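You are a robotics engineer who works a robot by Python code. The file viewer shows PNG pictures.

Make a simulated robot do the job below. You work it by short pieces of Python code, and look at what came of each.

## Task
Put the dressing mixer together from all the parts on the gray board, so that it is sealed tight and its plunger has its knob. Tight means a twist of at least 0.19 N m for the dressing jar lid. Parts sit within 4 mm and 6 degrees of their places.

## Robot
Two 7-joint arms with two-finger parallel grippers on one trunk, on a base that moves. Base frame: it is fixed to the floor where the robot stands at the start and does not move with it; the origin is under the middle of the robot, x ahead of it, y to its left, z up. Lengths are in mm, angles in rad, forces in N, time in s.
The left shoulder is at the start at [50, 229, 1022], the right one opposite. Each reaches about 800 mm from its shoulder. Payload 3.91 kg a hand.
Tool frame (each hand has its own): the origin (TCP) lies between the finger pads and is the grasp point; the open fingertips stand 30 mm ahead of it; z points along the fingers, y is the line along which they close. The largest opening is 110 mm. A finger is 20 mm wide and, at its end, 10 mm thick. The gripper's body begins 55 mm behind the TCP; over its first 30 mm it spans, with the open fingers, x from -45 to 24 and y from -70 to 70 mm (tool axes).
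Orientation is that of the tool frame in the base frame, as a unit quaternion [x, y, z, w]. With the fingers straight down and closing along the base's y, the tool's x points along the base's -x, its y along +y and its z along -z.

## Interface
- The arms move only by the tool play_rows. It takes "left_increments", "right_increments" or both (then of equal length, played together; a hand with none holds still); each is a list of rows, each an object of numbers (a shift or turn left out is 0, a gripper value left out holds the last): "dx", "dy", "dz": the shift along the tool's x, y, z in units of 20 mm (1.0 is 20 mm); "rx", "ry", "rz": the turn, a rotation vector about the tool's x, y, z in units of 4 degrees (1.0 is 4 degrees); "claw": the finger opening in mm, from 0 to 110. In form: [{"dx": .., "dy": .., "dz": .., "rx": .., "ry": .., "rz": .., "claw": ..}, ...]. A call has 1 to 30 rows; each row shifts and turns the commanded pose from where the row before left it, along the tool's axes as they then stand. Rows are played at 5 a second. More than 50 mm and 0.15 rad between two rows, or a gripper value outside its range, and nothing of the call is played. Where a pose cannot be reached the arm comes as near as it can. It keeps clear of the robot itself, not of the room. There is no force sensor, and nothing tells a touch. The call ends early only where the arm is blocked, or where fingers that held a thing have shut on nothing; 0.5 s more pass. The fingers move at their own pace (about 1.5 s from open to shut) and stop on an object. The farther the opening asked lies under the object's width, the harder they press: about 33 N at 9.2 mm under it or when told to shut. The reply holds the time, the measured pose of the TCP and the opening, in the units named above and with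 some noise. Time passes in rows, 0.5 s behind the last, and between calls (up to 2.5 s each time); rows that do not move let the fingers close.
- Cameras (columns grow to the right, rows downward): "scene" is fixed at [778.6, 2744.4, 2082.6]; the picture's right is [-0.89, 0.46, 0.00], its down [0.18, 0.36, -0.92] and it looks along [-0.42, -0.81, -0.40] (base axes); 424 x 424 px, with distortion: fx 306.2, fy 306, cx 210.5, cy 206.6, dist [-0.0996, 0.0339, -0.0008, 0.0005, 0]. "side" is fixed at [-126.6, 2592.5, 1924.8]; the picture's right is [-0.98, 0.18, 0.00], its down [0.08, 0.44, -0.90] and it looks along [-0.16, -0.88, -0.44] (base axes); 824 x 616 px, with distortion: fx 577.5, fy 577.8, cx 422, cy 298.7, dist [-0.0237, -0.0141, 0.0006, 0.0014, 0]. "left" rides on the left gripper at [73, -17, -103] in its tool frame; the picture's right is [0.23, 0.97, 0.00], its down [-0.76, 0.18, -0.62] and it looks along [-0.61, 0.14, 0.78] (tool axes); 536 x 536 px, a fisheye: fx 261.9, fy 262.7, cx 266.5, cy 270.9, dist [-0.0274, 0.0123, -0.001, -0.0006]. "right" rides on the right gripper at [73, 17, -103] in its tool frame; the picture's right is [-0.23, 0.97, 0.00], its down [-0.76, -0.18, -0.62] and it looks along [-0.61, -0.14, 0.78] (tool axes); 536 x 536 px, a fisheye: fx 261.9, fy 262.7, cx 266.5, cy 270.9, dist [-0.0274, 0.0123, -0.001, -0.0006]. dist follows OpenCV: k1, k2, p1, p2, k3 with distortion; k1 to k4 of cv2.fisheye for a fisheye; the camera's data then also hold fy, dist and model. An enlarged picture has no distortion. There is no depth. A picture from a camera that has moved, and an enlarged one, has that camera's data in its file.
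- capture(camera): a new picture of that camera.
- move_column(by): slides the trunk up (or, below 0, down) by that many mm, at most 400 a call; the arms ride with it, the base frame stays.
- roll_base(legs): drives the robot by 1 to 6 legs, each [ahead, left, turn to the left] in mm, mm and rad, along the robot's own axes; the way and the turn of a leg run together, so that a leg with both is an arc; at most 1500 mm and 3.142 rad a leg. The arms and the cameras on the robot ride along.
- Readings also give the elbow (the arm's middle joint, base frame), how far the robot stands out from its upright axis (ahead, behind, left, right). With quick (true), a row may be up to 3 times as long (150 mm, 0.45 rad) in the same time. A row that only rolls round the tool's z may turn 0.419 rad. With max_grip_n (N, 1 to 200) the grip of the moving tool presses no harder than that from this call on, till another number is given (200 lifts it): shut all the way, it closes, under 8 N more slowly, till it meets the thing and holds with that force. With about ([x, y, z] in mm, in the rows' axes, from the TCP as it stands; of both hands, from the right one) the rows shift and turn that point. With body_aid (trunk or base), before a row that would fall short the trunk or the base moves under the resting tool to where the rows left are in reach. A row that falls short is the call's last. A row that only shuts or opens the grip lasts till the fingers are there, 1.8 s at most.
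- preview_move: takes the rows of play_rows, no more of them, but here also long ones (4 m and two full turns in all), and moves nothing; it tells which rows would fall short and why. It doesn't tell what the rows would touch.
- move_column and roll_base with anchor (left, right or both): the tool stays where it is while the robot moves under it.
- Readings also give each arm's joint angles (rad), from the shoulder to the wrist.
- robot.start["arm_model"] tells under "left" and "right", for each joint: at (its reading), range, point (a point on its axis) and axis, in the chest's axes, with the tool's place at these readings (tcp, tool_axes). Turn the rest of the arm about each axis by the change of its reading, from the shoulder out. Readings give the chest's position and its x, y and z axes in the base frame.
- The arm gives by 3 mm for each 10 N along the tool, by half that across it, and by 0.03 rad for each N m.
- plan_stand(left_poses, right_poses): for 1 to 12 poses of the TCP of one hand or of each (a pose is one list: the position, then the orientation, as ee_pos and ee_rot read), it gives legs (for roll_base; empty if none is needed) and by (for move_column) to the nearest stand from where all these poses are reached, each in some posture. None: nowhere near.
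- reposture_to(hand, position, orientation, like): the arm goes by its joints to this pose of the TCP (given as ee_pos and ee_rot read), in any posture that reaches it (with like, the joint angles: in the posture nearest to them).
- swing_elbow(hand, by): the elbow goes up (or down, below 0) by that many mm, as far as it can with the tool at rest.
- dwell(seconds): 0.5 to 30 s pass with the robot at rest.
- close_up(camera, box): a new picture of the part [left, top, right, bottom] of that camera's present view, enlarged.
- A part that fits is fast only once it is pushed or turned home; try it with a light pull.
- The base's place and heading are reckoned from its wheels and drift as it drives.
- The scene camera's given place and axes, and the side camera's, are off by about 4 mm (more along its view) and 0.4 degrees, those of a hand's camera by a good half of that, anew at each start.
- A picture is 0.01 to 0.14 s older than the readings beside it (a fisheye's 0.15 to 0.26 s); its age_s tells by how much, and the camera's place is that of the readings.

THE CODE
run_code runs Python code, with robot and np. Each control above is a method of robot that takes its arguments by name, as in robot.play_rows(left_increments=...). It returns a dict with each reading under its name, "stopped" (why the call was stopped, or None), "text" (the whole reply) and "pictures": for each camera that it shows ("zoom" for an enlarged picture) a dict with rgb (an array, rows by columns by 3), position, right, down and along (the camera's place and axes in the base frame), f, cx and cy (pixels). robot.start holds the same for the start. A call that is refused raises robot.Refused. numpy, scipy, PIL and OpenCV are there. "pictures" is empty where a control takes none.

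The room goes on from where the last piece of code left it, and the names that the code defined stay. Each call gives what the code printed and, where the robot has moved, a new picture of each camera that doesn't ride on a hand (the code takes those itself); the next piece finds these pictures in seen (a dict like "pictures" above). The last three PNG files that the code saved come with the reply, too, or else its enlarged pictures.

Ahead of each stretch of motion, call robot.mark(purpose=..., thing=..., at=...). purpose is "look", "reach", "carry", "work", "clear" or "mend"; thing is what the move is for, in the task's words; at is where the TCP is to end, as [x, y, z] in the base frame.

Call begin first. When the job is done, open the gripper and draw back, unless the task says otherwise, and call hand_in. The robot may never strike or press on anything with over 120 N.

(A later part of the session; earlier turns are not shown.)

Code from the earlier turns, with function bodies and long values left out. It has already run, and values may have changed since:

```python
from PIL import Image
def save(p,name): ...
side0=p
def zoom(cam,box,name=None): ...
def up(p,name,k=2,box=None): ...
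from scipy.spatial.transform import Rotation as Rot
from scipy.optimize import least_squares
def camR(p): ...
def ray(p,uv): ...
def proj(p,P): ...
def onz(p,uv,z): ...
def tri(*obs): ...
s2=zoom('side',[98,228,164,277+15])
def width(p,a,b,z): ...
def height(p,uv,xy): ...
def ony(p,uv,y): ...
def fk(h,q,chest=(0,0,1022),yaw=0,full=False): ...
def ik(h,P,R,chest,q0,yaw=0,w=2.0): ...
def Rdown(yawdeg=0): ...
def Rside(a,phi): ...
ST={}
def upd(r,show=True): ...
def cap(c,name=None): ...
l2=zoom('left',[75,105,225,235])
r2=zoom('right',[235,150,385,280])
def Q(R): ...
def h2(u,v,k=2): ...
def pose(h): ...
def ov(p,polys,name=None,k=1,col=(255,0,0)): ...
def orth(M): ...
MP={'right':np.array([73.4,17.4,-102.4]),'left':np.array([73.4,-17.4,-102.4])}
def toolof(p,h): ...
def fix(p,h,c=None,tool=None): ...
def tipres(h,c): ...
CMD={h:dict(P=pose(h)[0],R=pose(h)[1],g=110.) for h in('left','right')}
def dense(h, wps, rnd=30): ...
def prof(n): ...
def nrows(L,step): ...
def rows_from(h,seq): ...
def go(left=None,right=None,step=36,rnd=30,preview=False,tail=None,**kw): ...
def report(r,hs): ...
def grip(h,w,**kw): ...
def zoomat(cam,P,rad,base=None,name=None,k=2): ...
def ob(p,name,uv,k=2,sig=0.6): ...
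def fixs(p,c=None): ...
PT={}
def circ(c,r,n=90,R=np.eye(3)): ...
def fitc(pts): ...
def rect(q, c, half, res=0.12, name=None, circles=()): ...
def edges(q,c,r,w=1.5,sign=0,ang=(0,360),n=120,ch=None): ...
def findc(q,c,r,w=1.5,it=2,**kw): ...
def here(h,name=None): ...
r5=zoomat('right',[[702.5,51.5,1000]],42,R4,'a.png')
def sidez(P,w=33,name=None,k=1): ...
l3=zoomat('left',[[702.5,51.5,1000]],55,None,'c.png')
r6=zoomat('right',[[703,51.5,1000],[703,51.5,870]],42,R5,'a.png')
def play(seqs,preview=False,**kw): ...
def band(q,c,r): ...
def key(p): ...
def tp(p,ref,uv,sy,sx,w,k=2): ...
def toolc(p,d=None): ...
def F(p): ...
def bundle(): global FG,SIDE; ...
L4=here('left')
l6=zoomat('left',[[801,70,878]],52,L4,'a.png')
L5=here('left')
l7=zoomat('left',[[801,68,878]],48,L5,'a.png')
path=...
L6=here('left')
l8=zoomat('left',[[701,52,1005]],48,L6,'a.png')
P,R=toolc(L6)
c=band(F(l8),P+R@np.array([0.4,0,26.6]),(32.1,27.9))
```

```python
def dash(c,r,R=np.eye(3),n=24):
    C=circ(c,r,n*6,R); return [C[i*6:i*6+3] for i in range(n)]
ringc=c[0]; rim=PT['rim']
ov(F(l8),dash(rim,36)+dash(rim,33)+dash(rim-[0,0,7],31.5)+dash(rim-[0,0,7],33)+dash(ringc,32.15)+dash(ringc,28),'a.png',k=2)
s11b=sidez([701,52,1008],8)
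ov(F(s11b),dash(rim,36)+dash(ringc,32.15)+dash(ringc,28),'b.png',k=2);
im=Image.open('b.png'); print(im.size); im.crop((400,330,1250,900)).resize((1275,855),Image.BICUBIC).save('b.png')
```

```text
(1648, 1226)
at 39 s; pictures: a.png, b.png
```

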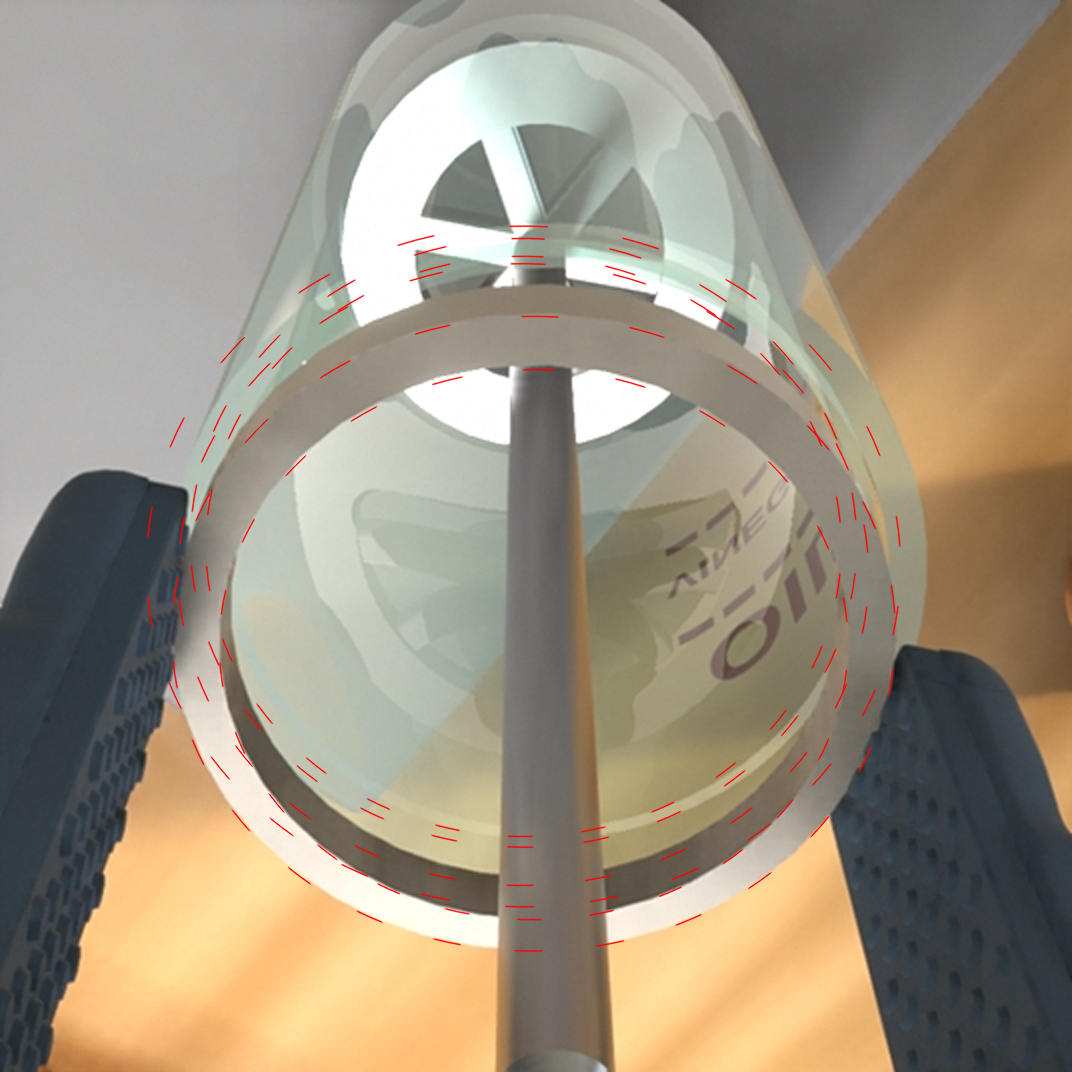

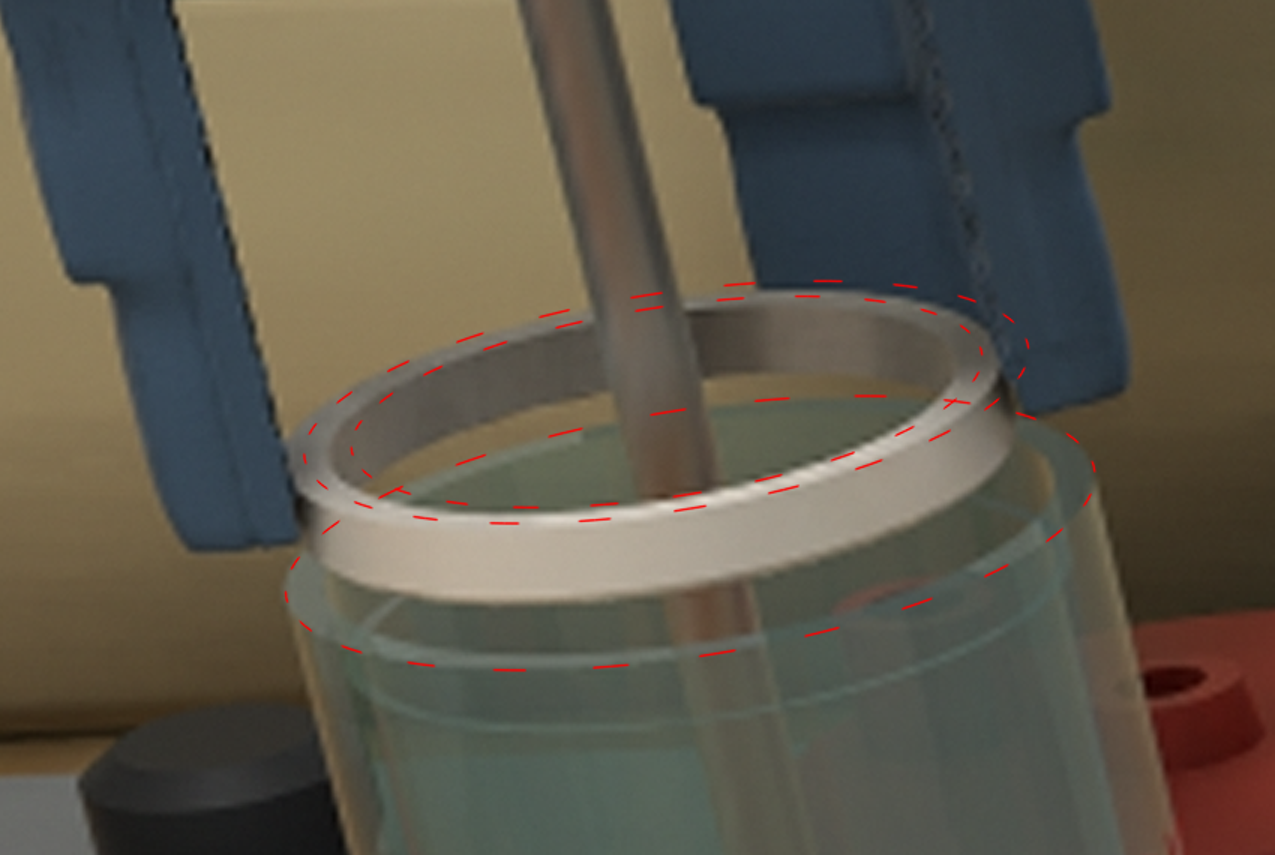

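```python
g=rim+np.array([-1.7,-1.9,0])
E=edges(F(l8),g,36,w=1.2,ang=(150,262)); print(fitc(E),len(E))
a=findc(F(l8),g-[0,0,6.4],31.5,w=1.0,sign=1,ang=(50,190)); b=findc(F(l8),g-[0,0,6.4],33,w=1.0,sign=-1,ang=(50,190)); print(a,b)
E1=edges(F(l8),g-[0,0,6.4],31.5,w=1.0,sign=1,ang=(50,190));E2=edges(F(l8),g-[0,0,6.4],33,w=1.0,sign=-1,ang=(50,190))
E3=edges(F(l8),g,36,w=1.2,ang=(270,375))
s=least_squares(lambda x:np.r_[np.linalg.norm(np.vstack([E,E3])[:,:2]-x,axis=1)-36],g[:2],loss='cauchy',f_scale=0.15); print('rim',s.x)
riml=np.r_[s.x,rim[2]]
uvs=proj(F(s11b),ringc)[0]+np.array([-22.5,4.5])/3
uvl=proj(F(l8),riml)[0]
s=least_squares(lambda d:np.r_[(proj(F(s11b),ringc+d)[0]-uvs)/1.0,(proj(F(l8),rim-d)[0]-uvl)/0.7],np.zeros(3)); print('delta',s.x,s.fun,'ring-rim',ringc+s.x-rim)
rr=rim-s.x
ov(F(l8),dash(rr,36)+dash(rr,33)+dash(rr-[0,0,6.4],31.5)+dash(rr-[0,0,6.4],33),'a.png',k=2);
```

```text
(array([699.26,  50.17,  36.15]), np.float64(0.17185705634343762)) 114
(array([699.14,  50.07, 994.32]), np.float64(30.61), np.float64(0.04), 108) (array([699.31,  49.99, 994.32]), np.float64(32.25), np.float64(0.05), 92)
rim [698.9   50.34]
delta [1.85 1.47 0.15] [-0.7   0.29 -0.37 -0.09] ring-rim [ 1.57  0.22 13.26]
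at 39 s; pictures: a.png
```

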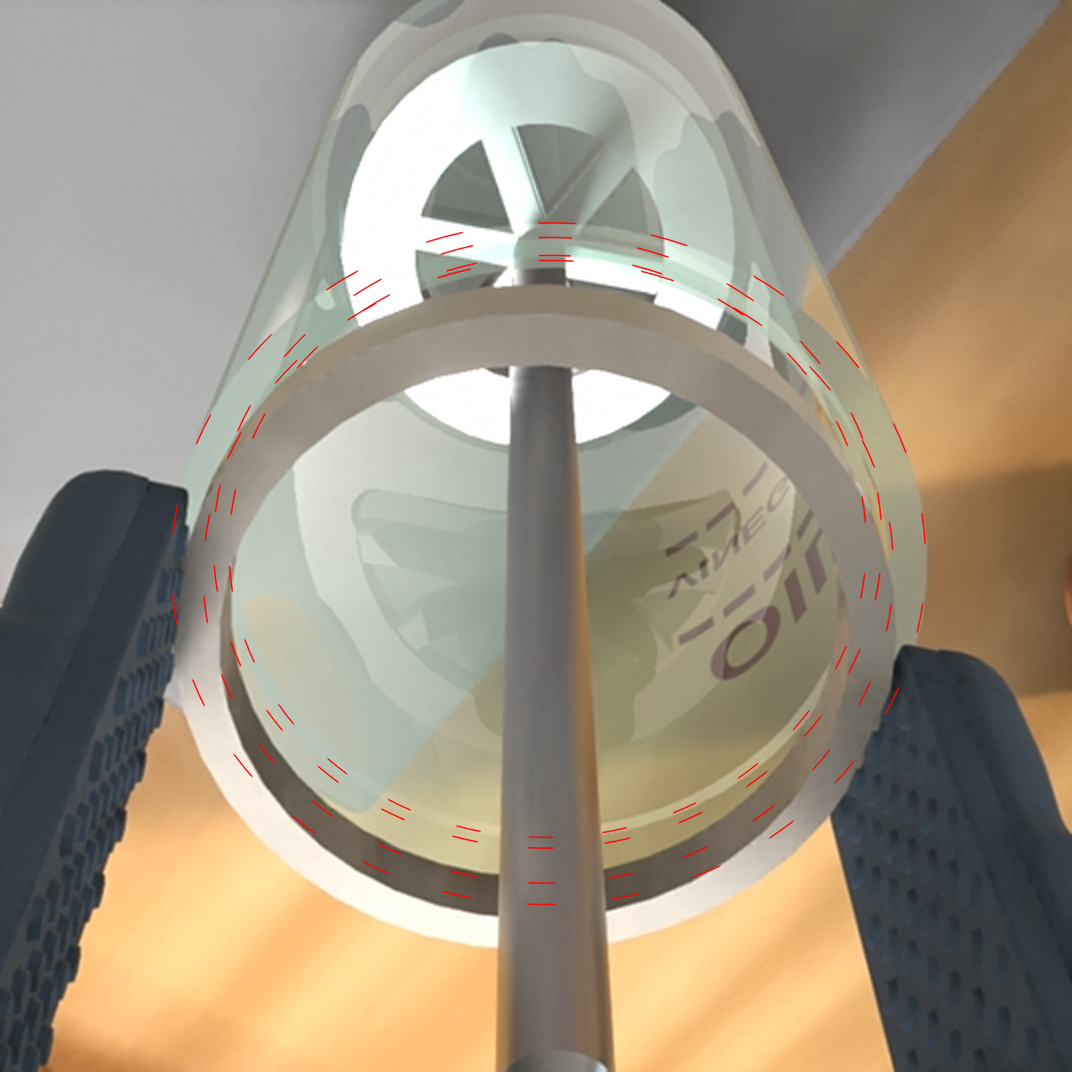

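```python
def nudge(h,d,n=2,R=None,g=None,**kw):
    P=CMD[h]['P']; R0_=CMD[h]['R']; rv=np.zeros(3) if R is None else Rot.from_matrix(R0_.T@R).as_rotvec()
    return play({h:[(P+np.array(d,float)*s,R0_@Rot.from_rotvec(rv*s).as_matrix(),CMD[h]['g'] if g is None else g) for s in prof(n)]},**kw)
r=nudge('left',[-1.5,-0.3,-5.9])
L7=here('left')
l9=zoomat('left',[[699,50,1003]],46,L7)
s12=sidez([701,52,1008],8)
P,R=toolc(L7)
c=findc(F(l9),P+R@np.array([0.4,0,26.6]),32.1,w=0.8); c2=findc(F(l9),c[0],28,w=0.8); print(c,c2,R.T@(c[0]-P)); ringc=c[0]
g=np.r_[ringc[:2],rim[2]]
E=np.vstack([edges(F(l9),g,36,w=1.2,ang=(200,262)),edges(F(l9),g,36,w=1.2,ang=(270,375))])
s=least_squares(lambda x:np.r_[np.linalg.norm(E[:,:2]-x,axis=1)-36],g[:2],loss='cauchy',f_scale=0.15); print('rim',s.x,fitc(E),'ring-rim',ringc[:2]-s.x)
ov(F(l9),dash(g,36)+dash(g-[0,0,6.4],30.7)+dash(g-[0,0,6.4],32.4)+dash(ringc,32.15),'a.png',k=2);
rc=np.r_[rim[:2],ringc[2]+0.15]
ov(F(s12),dash(rim,36)+dash(rc,32.15)+dash(rc,28),'b.png',k=2);
Image.open('b.png').crop((400,330,1250,900)).resize((1275,855),Image.BICUBIC).save('b.png')
```

```text
t 39.4 stopped None
  left [698.7, 51.1, 1035.2] [0.819, -0.573, 0.0, 0.001] 63.0 [2.04, 0.089, -2.234, 1.438, 2.187, -1.1, 2.955]
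  right [731.8, -173.2, 991.0] [-0.002, 1.0, 0.0, -0.002] 101.4 [1.852, 0.616, -2.129, 1.515, -1.3, 1.206, -2.363]
  err left [-0.6  0.4  1.1] [-1.64  1.15  0.77] chest [213.9, 36.6, 1221.3]
cam-tool [ 698.33   52.44 1034.12] off [-0.97  1.74  0.02] [-0.11  0.67 -0.79]
(array([ 698.64,   51.81, 1007.52]), np.float64(32.14), np.float64(0.06), 115) (array([ 698.64,   51.77, 1007.52]), np.float64(28.04), np.float64(0.05), 114) [ 0.71 -0.09 26.6 ]
rim [699.12  52.  ] (array([699.09,  51.81,  35.82]), np.float64(0.0721766814671696)) ring-rim [-0.49 -0.2 ]
at 39 s; pictures: scene, side, a.png, b.png
```

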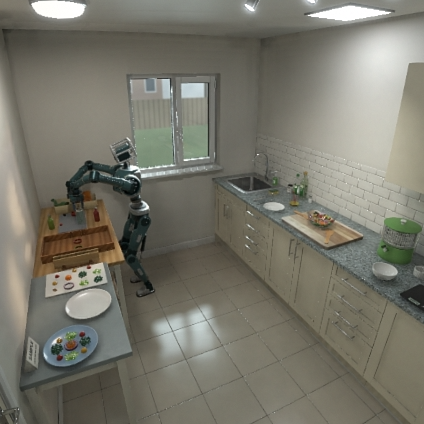

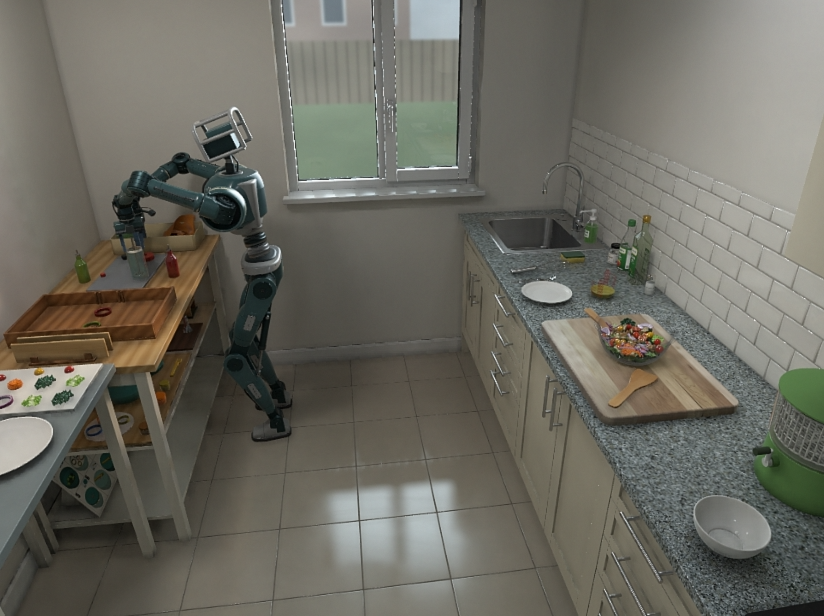

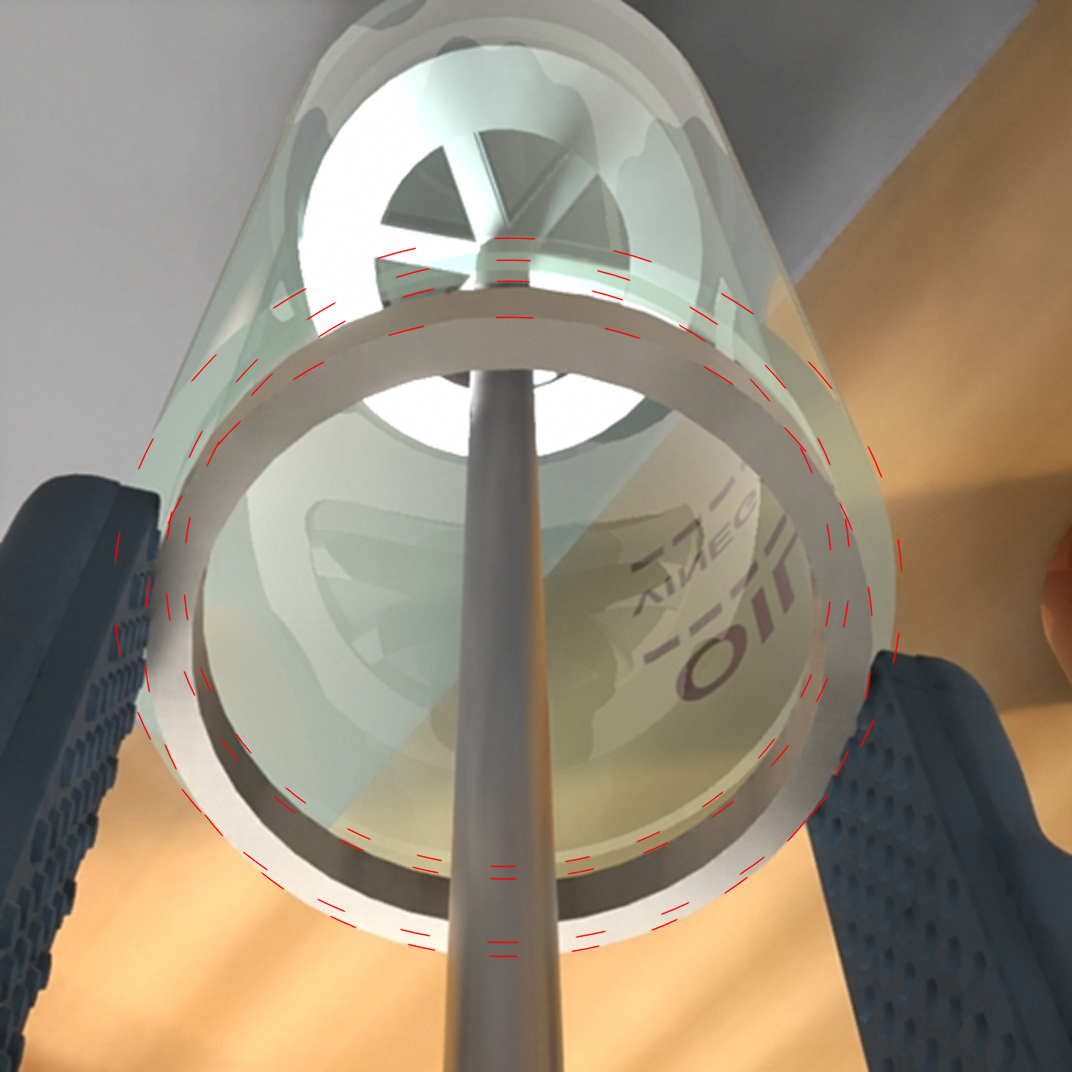

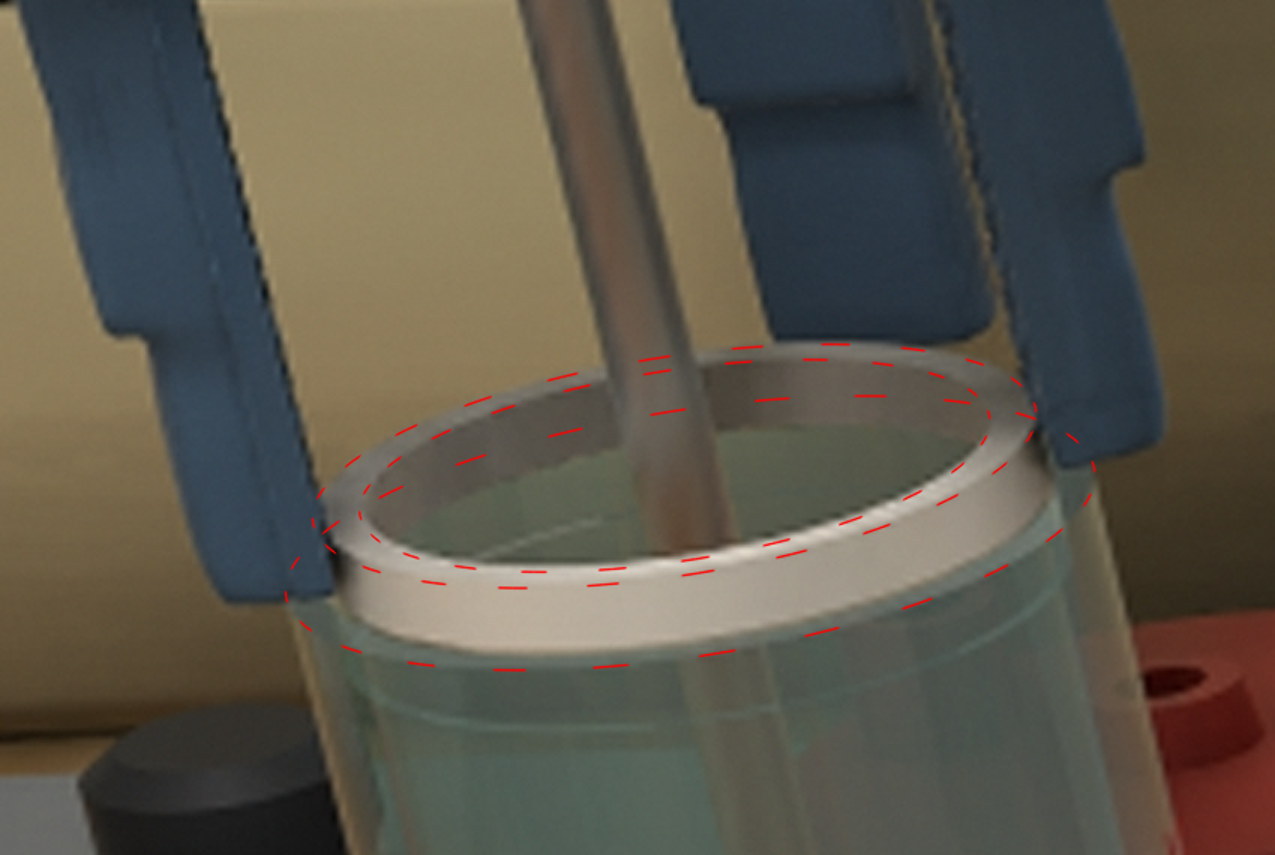

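```python
r=nudge('left',[0.3,0.2,-3.8])
L8=here('left')
l10=zoomat('left',[[699,51,1003]],46,L8,'a.png')
def sidecrop(P,name,polys=(),box=(400,330,1250,900)):
    s=sidez(P,8); ov(F(s),polys,name,k=2); Image.open(name).crop(box).resize((int((box[2]-box[0])*1.5),int((box[3]-box[1])*1.5)),Image.BICUBIC).save(name); return s
s13=sidecrop([701,52,1008],'b.png',dash(rim,36))
```

```text
t 40.1 stopped None
  left [699.2, 51.3, 1031.7] [0.82, -0.573, 0.0, 0.001] 63.0 [2.033, 0.087, -2.236, 1.433, 2.183, -1.098, 2.955]
  right [731.4, -173.1, 991.4] [-0.002, 1.0, 0.0, -0.002] 101.4 [1.852, 0.616, -2.129, 1.515, -1.3, 1.206, -2.363]
  err left [-0.4  0.4  1.4] [-1.64  1.15  1.92] chest [213.3, 36.7, 1221.4]
cam-tool [ 699.53   51.86 1030.83] off [-0.07  0.96  0.53] [ 1.23  1.25 -0.21]
at 40 s; pictures: scene, side, a.png, b.png
```

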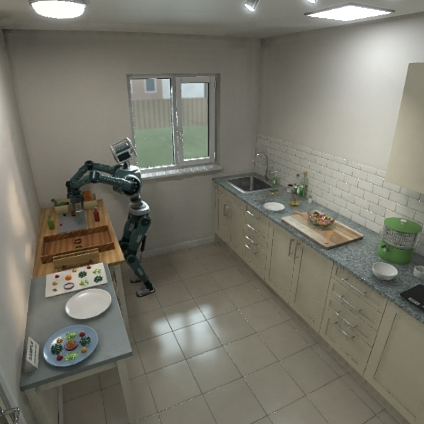

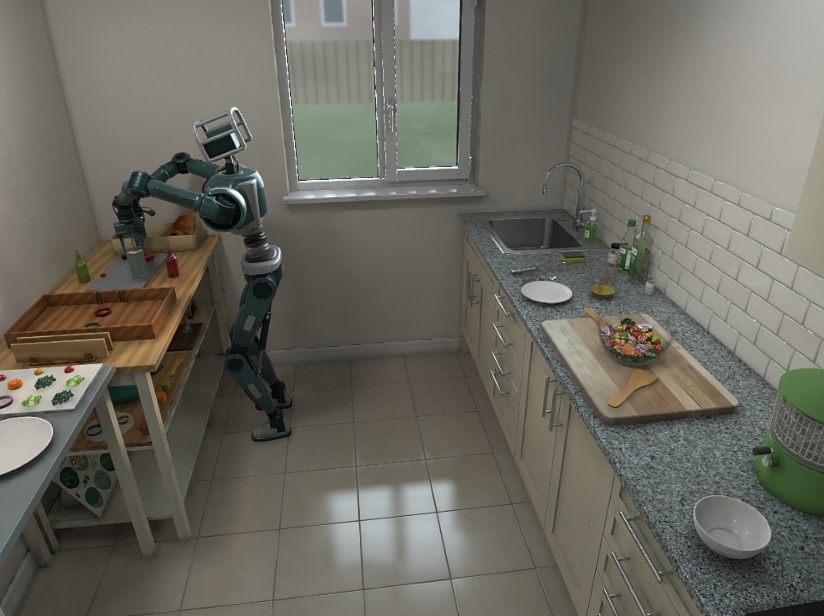

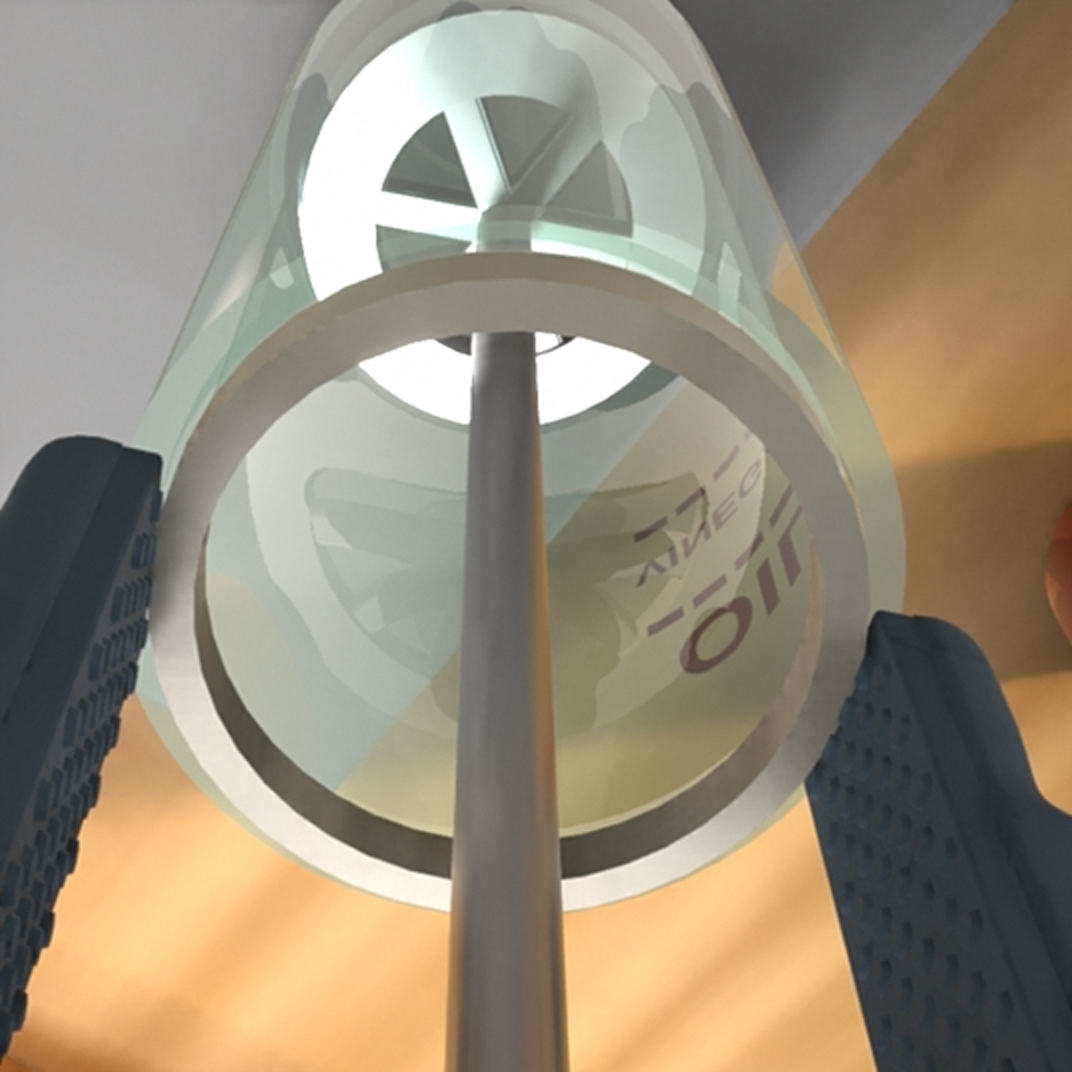

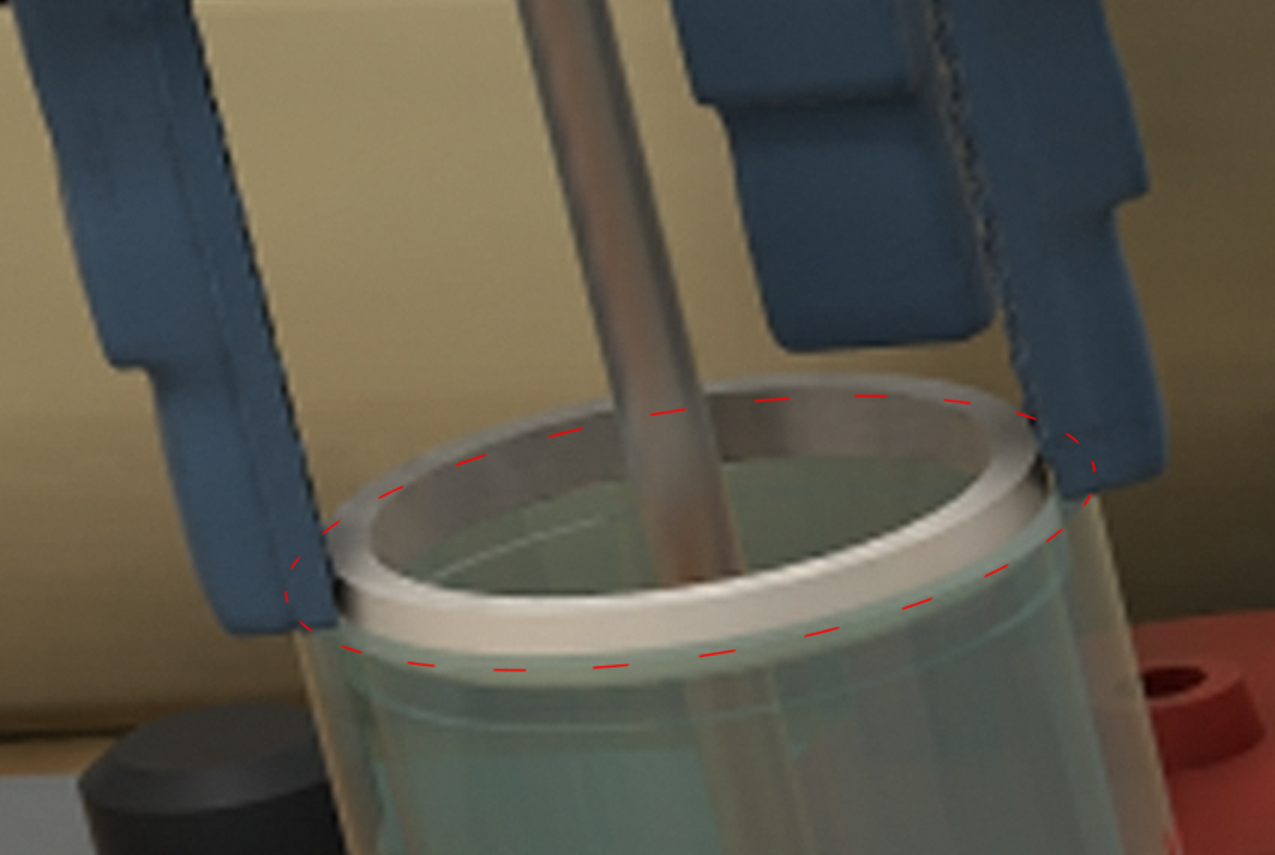

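```python
robot.mark(purpose='clear',thing='sealing ring',at=list(CMD['left']['P']+[0,0,8]))
P0=CMD['left']['P'];Rl=CMD['left']['R']
r=play({'left':[(P0,Rl,74.),(P0+[0,0,3],Rl,74.),(P0+[0,0,8],Rl,74.)]})
L9=here('left')
l11=zoomat('left',[[699,51,1001]],46,L9,'a.png')
s14=sidecrop([701,52,1008],'b.png')
```

```text
t 41.3 stopped None
  left [699.3, 50.9, 1038.3] [0.82, -0.573, 0.0, 0.001] 73.8 [2.046, 0.093, -2.227, 1.438, 2.189, -1.11, 2.955]
  right [731.7, -173.1, 991.1] [-0.002, 1.0, 0.0, -0.002] 101.4 [1.852, 0.616, -2.129, 1.515, -1.3, 1.206, -2.363]
  err left [-0.3 -0.   0. ] [-1.64  1.15  1.92] chest [213.7, 36.7, 1221.3]
cam-tool [ 697.35   52.52 1038.46] off [-2.25  1.62  0.16] [ 0.91  0.   -0.05]
at 41 s; pictures: scene, side, a.png, b.png
```

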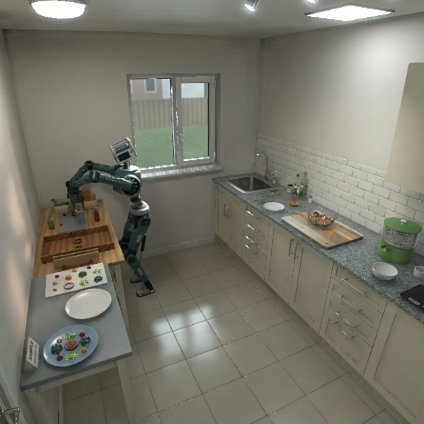

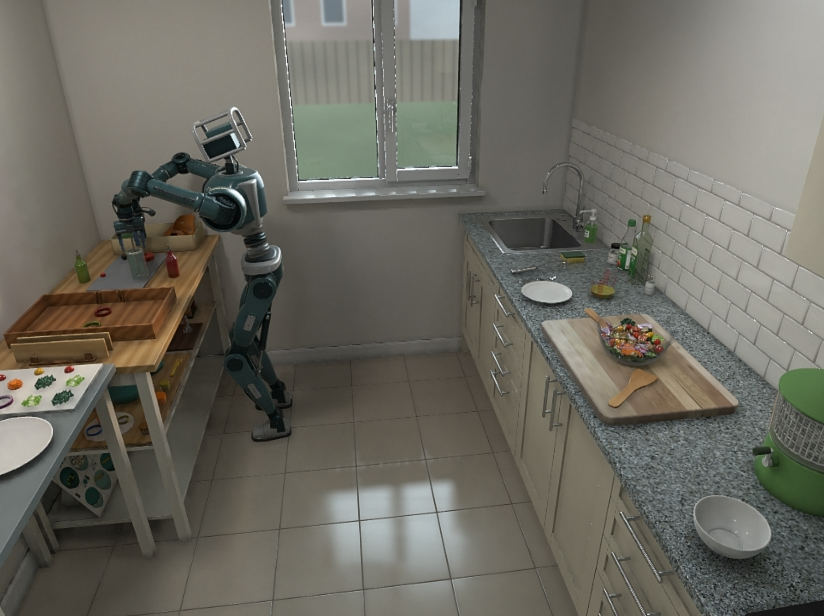

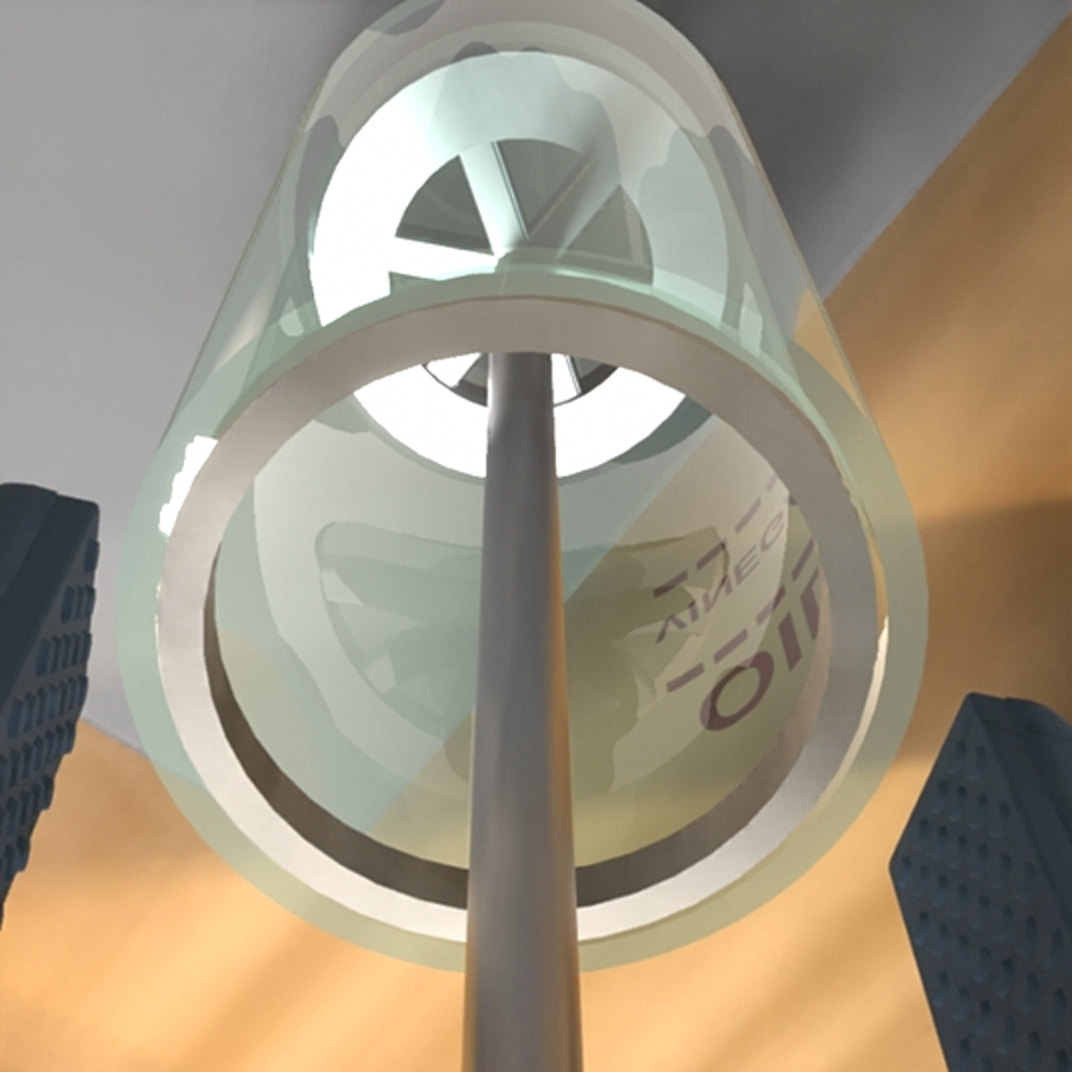

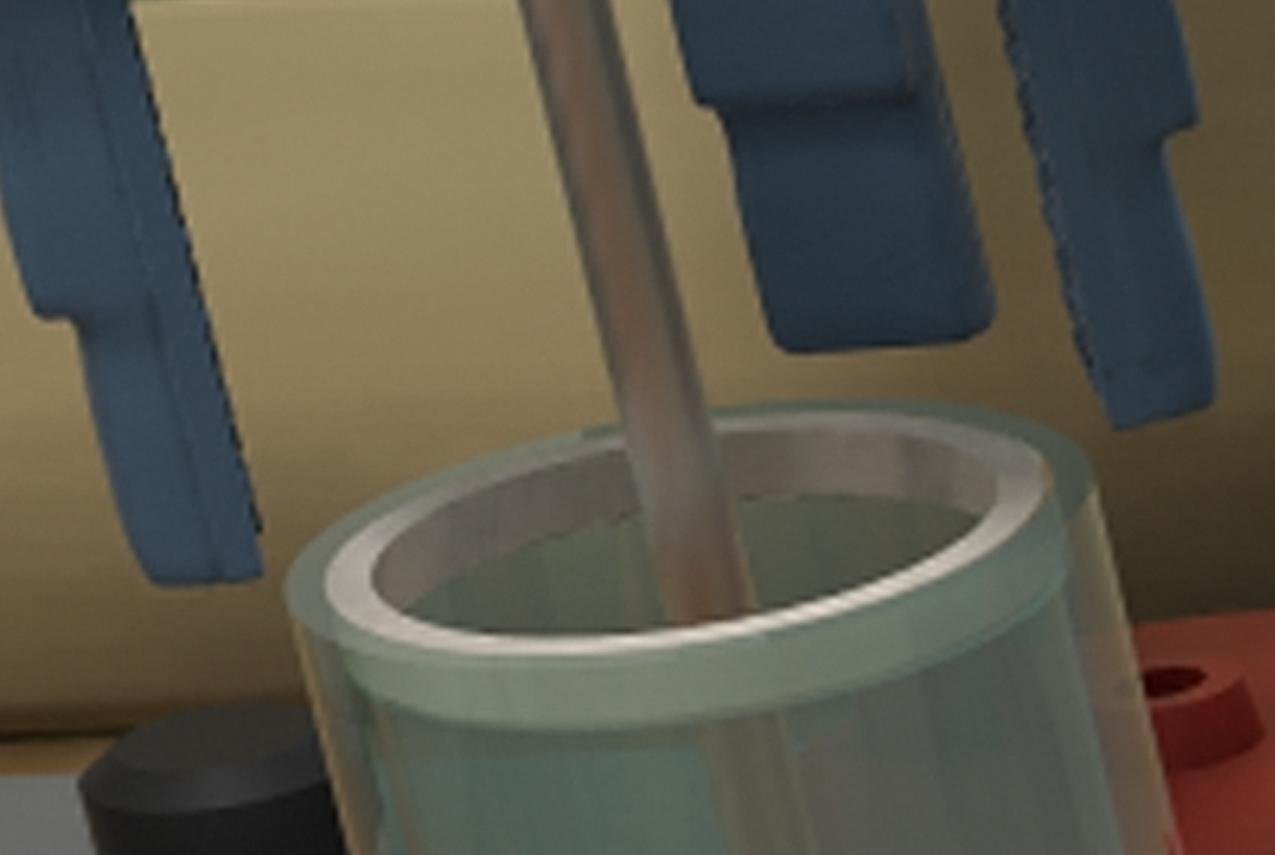

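```python
print('bottle tip',tri((F(l2),h2(641,152)),(F(s2),(768,163))))
ch=np.array(ST['chest position'])
def sim(h,path,rnd=30,step=36,every=2):
    at,L=dense(h,path,rnd); q=np.array(ST[h+'_joint angles'])
    ss=prof(nrows(L,step))
    for i,s in enumerate(ss):
        P,R,g=at(min(s,1)*L); q,e=ik(h,P,R,ch,q)
        if i%every==0 or i==len(ss)-1:
            pts=fk(h,q,ch,full=True)[2]; print(i,np.round(P),q,round(e,1),'elb',np.round(pts[3]),'cam',np.round(P+R@MP[h]))
JC=np.array([700.2,51.6,0])
for a,phi in [(-50,6)]:
    Rg=Rside(a,phi); zt=Rg[:,2]; Pg=JC+[0,0,960]-zt*12
    path=[((690,90,1052),Rside(-68,68),90),(Pg-zt*62+[0,0,25],Rside(a-4,phi+14),110),(Pg-zt*35,Rg,110),(Pg,Rg,110)]
    sim('left',path); go(left=path,preview=True)
```

```text
bottle tip (array([ 559.12,   39.64, 1011.55]), [0.5, 0.5])
0 [ 699.   54. 1039.] [ 2.05  0.12 -2.23  1.47  2.18 -1.07  2.96] 0.0 elb [ 544.  287. 1354.] cam [ 739.   -5. 1144.]
2 [ 694.   74. 1047.] [ 2.09  0.31 -2.23  1.66  2.12 -0.87  2.98] 0.0 elb [ 531.  344. 1360.] cam [ 727.   36. 1163.]
4 [ 686.   92. 1046.] [ 2.14  0.46 -2.32  1.85  2.06 -0.57  3.  ] 0.0 elb [ 510.  390. 1364.] cam [ 709.   80. 1171.]
6 [ 676.   97. 1030.] [ 2.23  0.44 -2.57  1.99  2.1  -0.1   3.  ] 3.4 elb [ 500.  387. 1383.] cam [ 685.  111. 1156.]
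8 [ 666.  101. 1014.] [ 2.08  0.6  -2.54  2.1   2.8   0.22  2.13] 0.0 elb [ 500.  432. 1334.] cam [ 660.  141. 1135.]
10 [656. 106. 998.] [ 1.77  0.81 -2.35  2.14  2.5   0.39  2.14] 0.0 elb [ 485.  481. 1251.] cam [ 634.  167. 1107.]
12 [664.  95. 975.] [ 1.45  0.82 -2.2   2.04  2.1   0.59  2.35] 0.0 elb [ 485.  480. 1183.] cam [ 624.  173. 1068.]
14 [688.  66. 962.] [ 1.35  0.69 -2.13  1.89  2.02  0.68  2.42] 0.0 elb [ 506.  449. 1155.] cam [ 641.  149. 1046.]
15 [693.  61. 961.] [ 1.35  0.66 -2.13  1.87  2.03  0.68  2.43] 0.0 elb [ 509.  444. 1154.] cam [ 645.  144. 1045.]
16 rows; left hand would fall short: row 8, 9, 10, 11, 12, 13 (row 8: joint 3, 7 at its end (1 is at the shoulder); short by 11.0 mm and 0.122 rad; another posture of the arm reaches the last pose; with body_aid the robot looks for a place from which the rows are in reach)
at 41 s; pictures: scene, side
```

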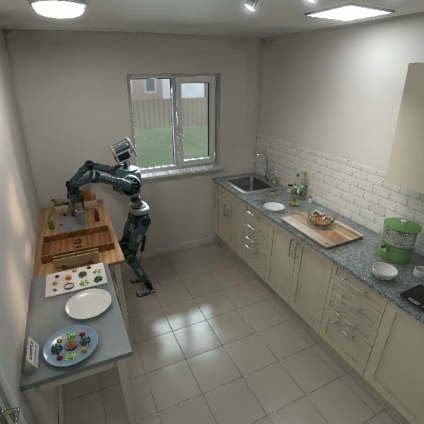

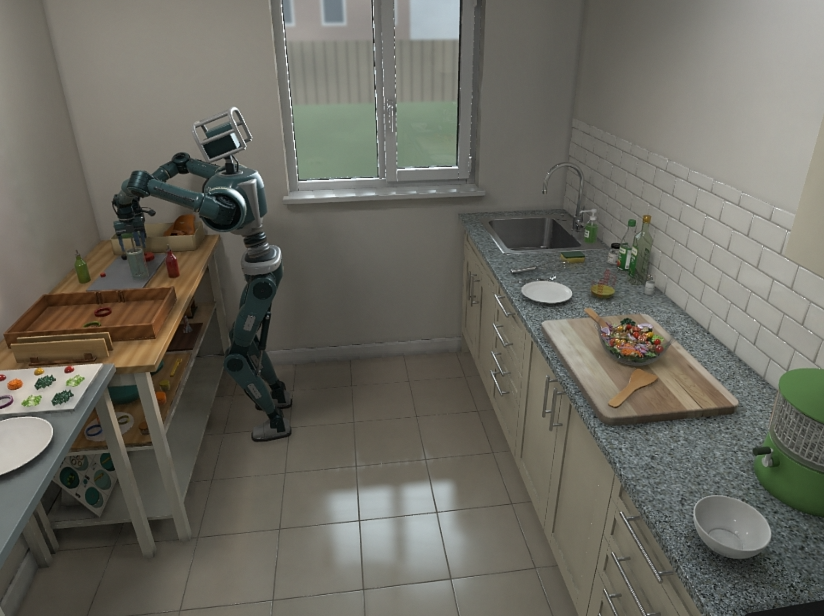

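```python
def prev(h,path,rnd=30,step=36):
    at,L=dense(h,path,rnd); seq=[at(min(s,1)*L) for s in prof(nrows(L,step))]
    return len(seq),robot.preview_move(**{h+'_increments':rows_from(h,seq)})['text']
def sidepath(a,phi,a1,a2,z=960):
    Rg=Rside(a,phi); zt=Rg[:,2]; Pg=JC+[0,0,z]-zt*12
    R1_=Rside(a1,66); R2_=Rside(a2,max(phi+12,28)); 
    d1=np.r_[np.cos(np.radians(a1)),np.sin(np.radians(a1)),0]; d2=np.r_[np.cos(np.radians(a2)),np.sin(np.radians(a2)),0]
    return [(JC+[0,0,1050]-d1*35,R1_,92),(JC+[0,0,z+38]-d2*66,R2_,110),(Pg-zt*35,Rg,110),(Pg,Rg,110)]
for a,phi in [(-55,6),(-65,8),(-75,10)]:
    for a1,a2 in [(-75,-75),(-85,-90),(-72,-66),(-95,-105)]:
        n,t=prev('left',sidepath(a,phi,a1,a2)); print(a,phi,a1,a2,n,t[:150])
```

```text
-55 6 -75 -75 17 every row is in reach
-55 6 -85 -90 19 every row is in reach
-55 6 -72 -66 16 every row is in reach
-55 6 -95 -105 22 every row is in reach
-65 8 -75 -75 16 every row is in reach
-65 8 -85 -90 18 every row is in reach
-65 8 -72 -66 16 every row is in reach
-65 8 -95 -105 21 every row is in reach
-75 10 -75 -75 15 every row is in reach
-75 10 -85 -90 17 every row is in reach
-75 10 -72 -66 16 every row is in reach
-75 10 -95 -105 20 every row is in reach
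at 41 s; pictures: scene, side
```

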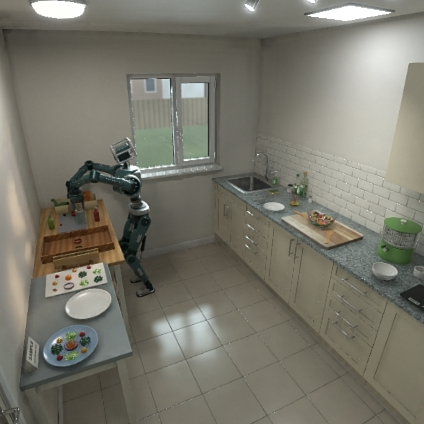

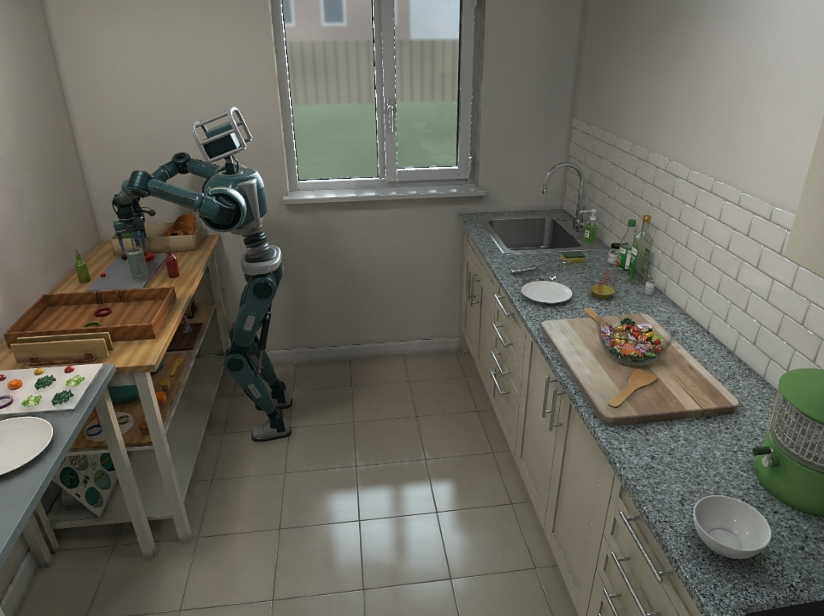

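```python
def boxpts(x,y,z,n=5):
    return np.array(np.meshgrid(np.linspace(*x,n),np.linspace(*y,2*n),np.linspace(*z,n))).reshape(3,-1).T
def handpts(h,g):
    c=MP[h]+np.array([8,0,-8])
    a=np.linspace(0,6.28,16); cyl=np.vstack([np.c_[42*np.cos(a),42*np.sin(a),np.full(16,z)] for z in(-105,-130,-160,-190,-220)])
    return np.vstack([boxpts((-10,10),(s*g/2,s*(g/2+11)),(5,30),3) for s in(-1,1)]+[boxpts((-12,12),(s*g/2,s*(g/2+16)),(-55,5),4) for s in(-1,1)]+[boxpts((-26,26),(-57,57),(-100,-55),6),boxpts((-45,-24),(-18,18),(-95,-55),3),boxpts((c[0]-18,c[0]+18),(c[1]-18,c[1]+18),(c[2]-18,c[2]+18),3),cyl])
def cyld(X,c,r,z1):
    dr=np.linalg.norm(X[:,:2]-c,axis=1)-r; dz=X[:,2]-z1
    return float(np.where((dr<0)&(dz<0),np.maximum(dr,dz),np.hypot(np.maximum(dr,0),np.maximum(dz,0))).min())
THINGS={'jar':((700.7,51.9),36,1001),'rod':((700.7,51.9),4,1067),'red':((559,40),28,975),'redtop':((559,40),11,1013),'green':((953,20),28,975),'greentop':((953,20),11,1013)}
def clear(h,path,rnd=30):
    at,L=dense(h,path,rnd); m={k:1e9 for k in THINGS}; zmin=1e9; o='left' if h=='right' else 'right'
    from scipy.spatial import cKDTree
    T=cKDTree(handpts(o,ST[o+'_grip_width'])@CMD[o]['R'].T+CMD[o]['P']); mo=1e9
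    for s in np.linspace(0,L,50):
        P,R,g=at(s); X=handpts(h,g if g>0 else ST[h+'_grip_width'])@R.T+P; zmin=min(zmin,X[:,2].min()); mo=min(mo,T.query(X)[0].min())
        for k,v in THINGS.items(): m[k]=min(m[k],cyld(X,*v))
    print({k:round(v) for k,v in m.items()},'zmin',round(zmin),'other hand',round(mo))
print('green',tri((F(r2),h2(728,1028)),(F(dict(side0,hand='side')),(93,229))))
path=sidepath(-55,6,-75,-75); path[0]=path[0][:2]+(106,)
clear('left',path); sim('left',path)
```

```text
green (array([951.08,  19.42, 987.55]), [0.7, 0.7])
{'jar': 7, 'rod': 26, 'red': 23, 'redtop': 40, 'green': 167, 'greentop': 184} zmin 922 other hand 83
0 [ 699.   54. 1039.] [ 2.05  0.12 -2.22  1.47  2.18 -1.08  2.95] 0.0 elb [ 544.  287. 1353.] cam [ 739.   -7. 1144.]
2 [ 695.   69. 1045.] [ 2.06  0.3  -2.21  1.63  2.13 -0.9   2.9 ] 0.0 elb [ 535.  341. 1353.] cam [ 727.   28. 1161.]
4 [ 691.   87. 1046.] [ 2.03  0.5  -2.18  1.77  2.08 -0.71  2.81] 0.0 elb [ 520.  400. 1335.] cam [ 713.   71. 1170.]
6 [ 688.   98. 1029.] [ 1.9   0.67 -2.15  1.85  2.06 -0.5   2.67] 0.0 elb [ 506.  446. 1294.] cam [ 703.  110. 1155.]
8 [ 685.  108. 1011.] [ 1.65  0.84 -1.98  1.87  2.14 -0.38  2.37] 0.0 elb [ 484.  485. 1230.] cam [ 692.  149. 1131.]
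10 [682. 112. 993.] [ 1.3   0.94 -1.71  1.87  2.29 -0.29  2.04] 0.0 elb [ 455.  504. 1164.] cam [ 678.  175. 1103.]
12 [677. 100. 978.] [ 0.95  0.93 -1.46  1.92  2.29 -0.07  1.9 ] 0.0 elb [ 429.  502. 1107.] cam [ 655.  179. 1076.]
14 [680.  81. 965.] [ 0.59  0.8  -1.15  1.89  2.2   0.02  1.8 ] 0.0 elb [ 397.  476. 1035.] cam [ 642.  168. 1049.]
16 [693.  61. 961.] [ 0.63  0.73 -1.18  1.83  2.2   0.04  1.8 ] 0.0 elb [ 413.  458. 1028.] cam [ 654.  148. 1045.]
at 41 s; pictures: none, as the robot has not moved
```

```python
robot.mark(purpose='reach',thing='dressing jar',at=list(path[-1][0]))
r=go(left=path,step=33)
L10=here('left','a.png')
s15=sidez([680,70,985],36,'b.png')
P,R=pose('left')
q=fix(L10,'left',None,(P,R))
ov(q,dash(rim,36)+dash(rim,32)+[np.array([rim,rim+[0,0,65]])]+dash(rim-[0,0,128],36),'c.png',k=2);
```

```text
t 45.2 stopped None
  left [693.7, 61.8, 961.6] [0.66, -0.345, 0.591, 0.309] 109.4 [0.639, 0.731, -1.192, 1.829, 2.262, 0.044, 1.745]
  right [731.8, -173.2, 991.0] [-0.001, 1.0, -0.001, -0.002] 101.4 [1.852, 0.616, -2.129, 1.515, -1.3, 1.206, -2.363]
  err left [0.35 0.42 0.35] [ 4.4   3.18 -3.48] chest [213.8, 36.6, 1221.4]
cam-tool [693.77  61.6  959.09] off [ 0.41  0.23 -2.17] [ 3.99  1.64 -2.9 ]
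at 45 s; pictures: scene, side, a.png, b.png, c.png
```

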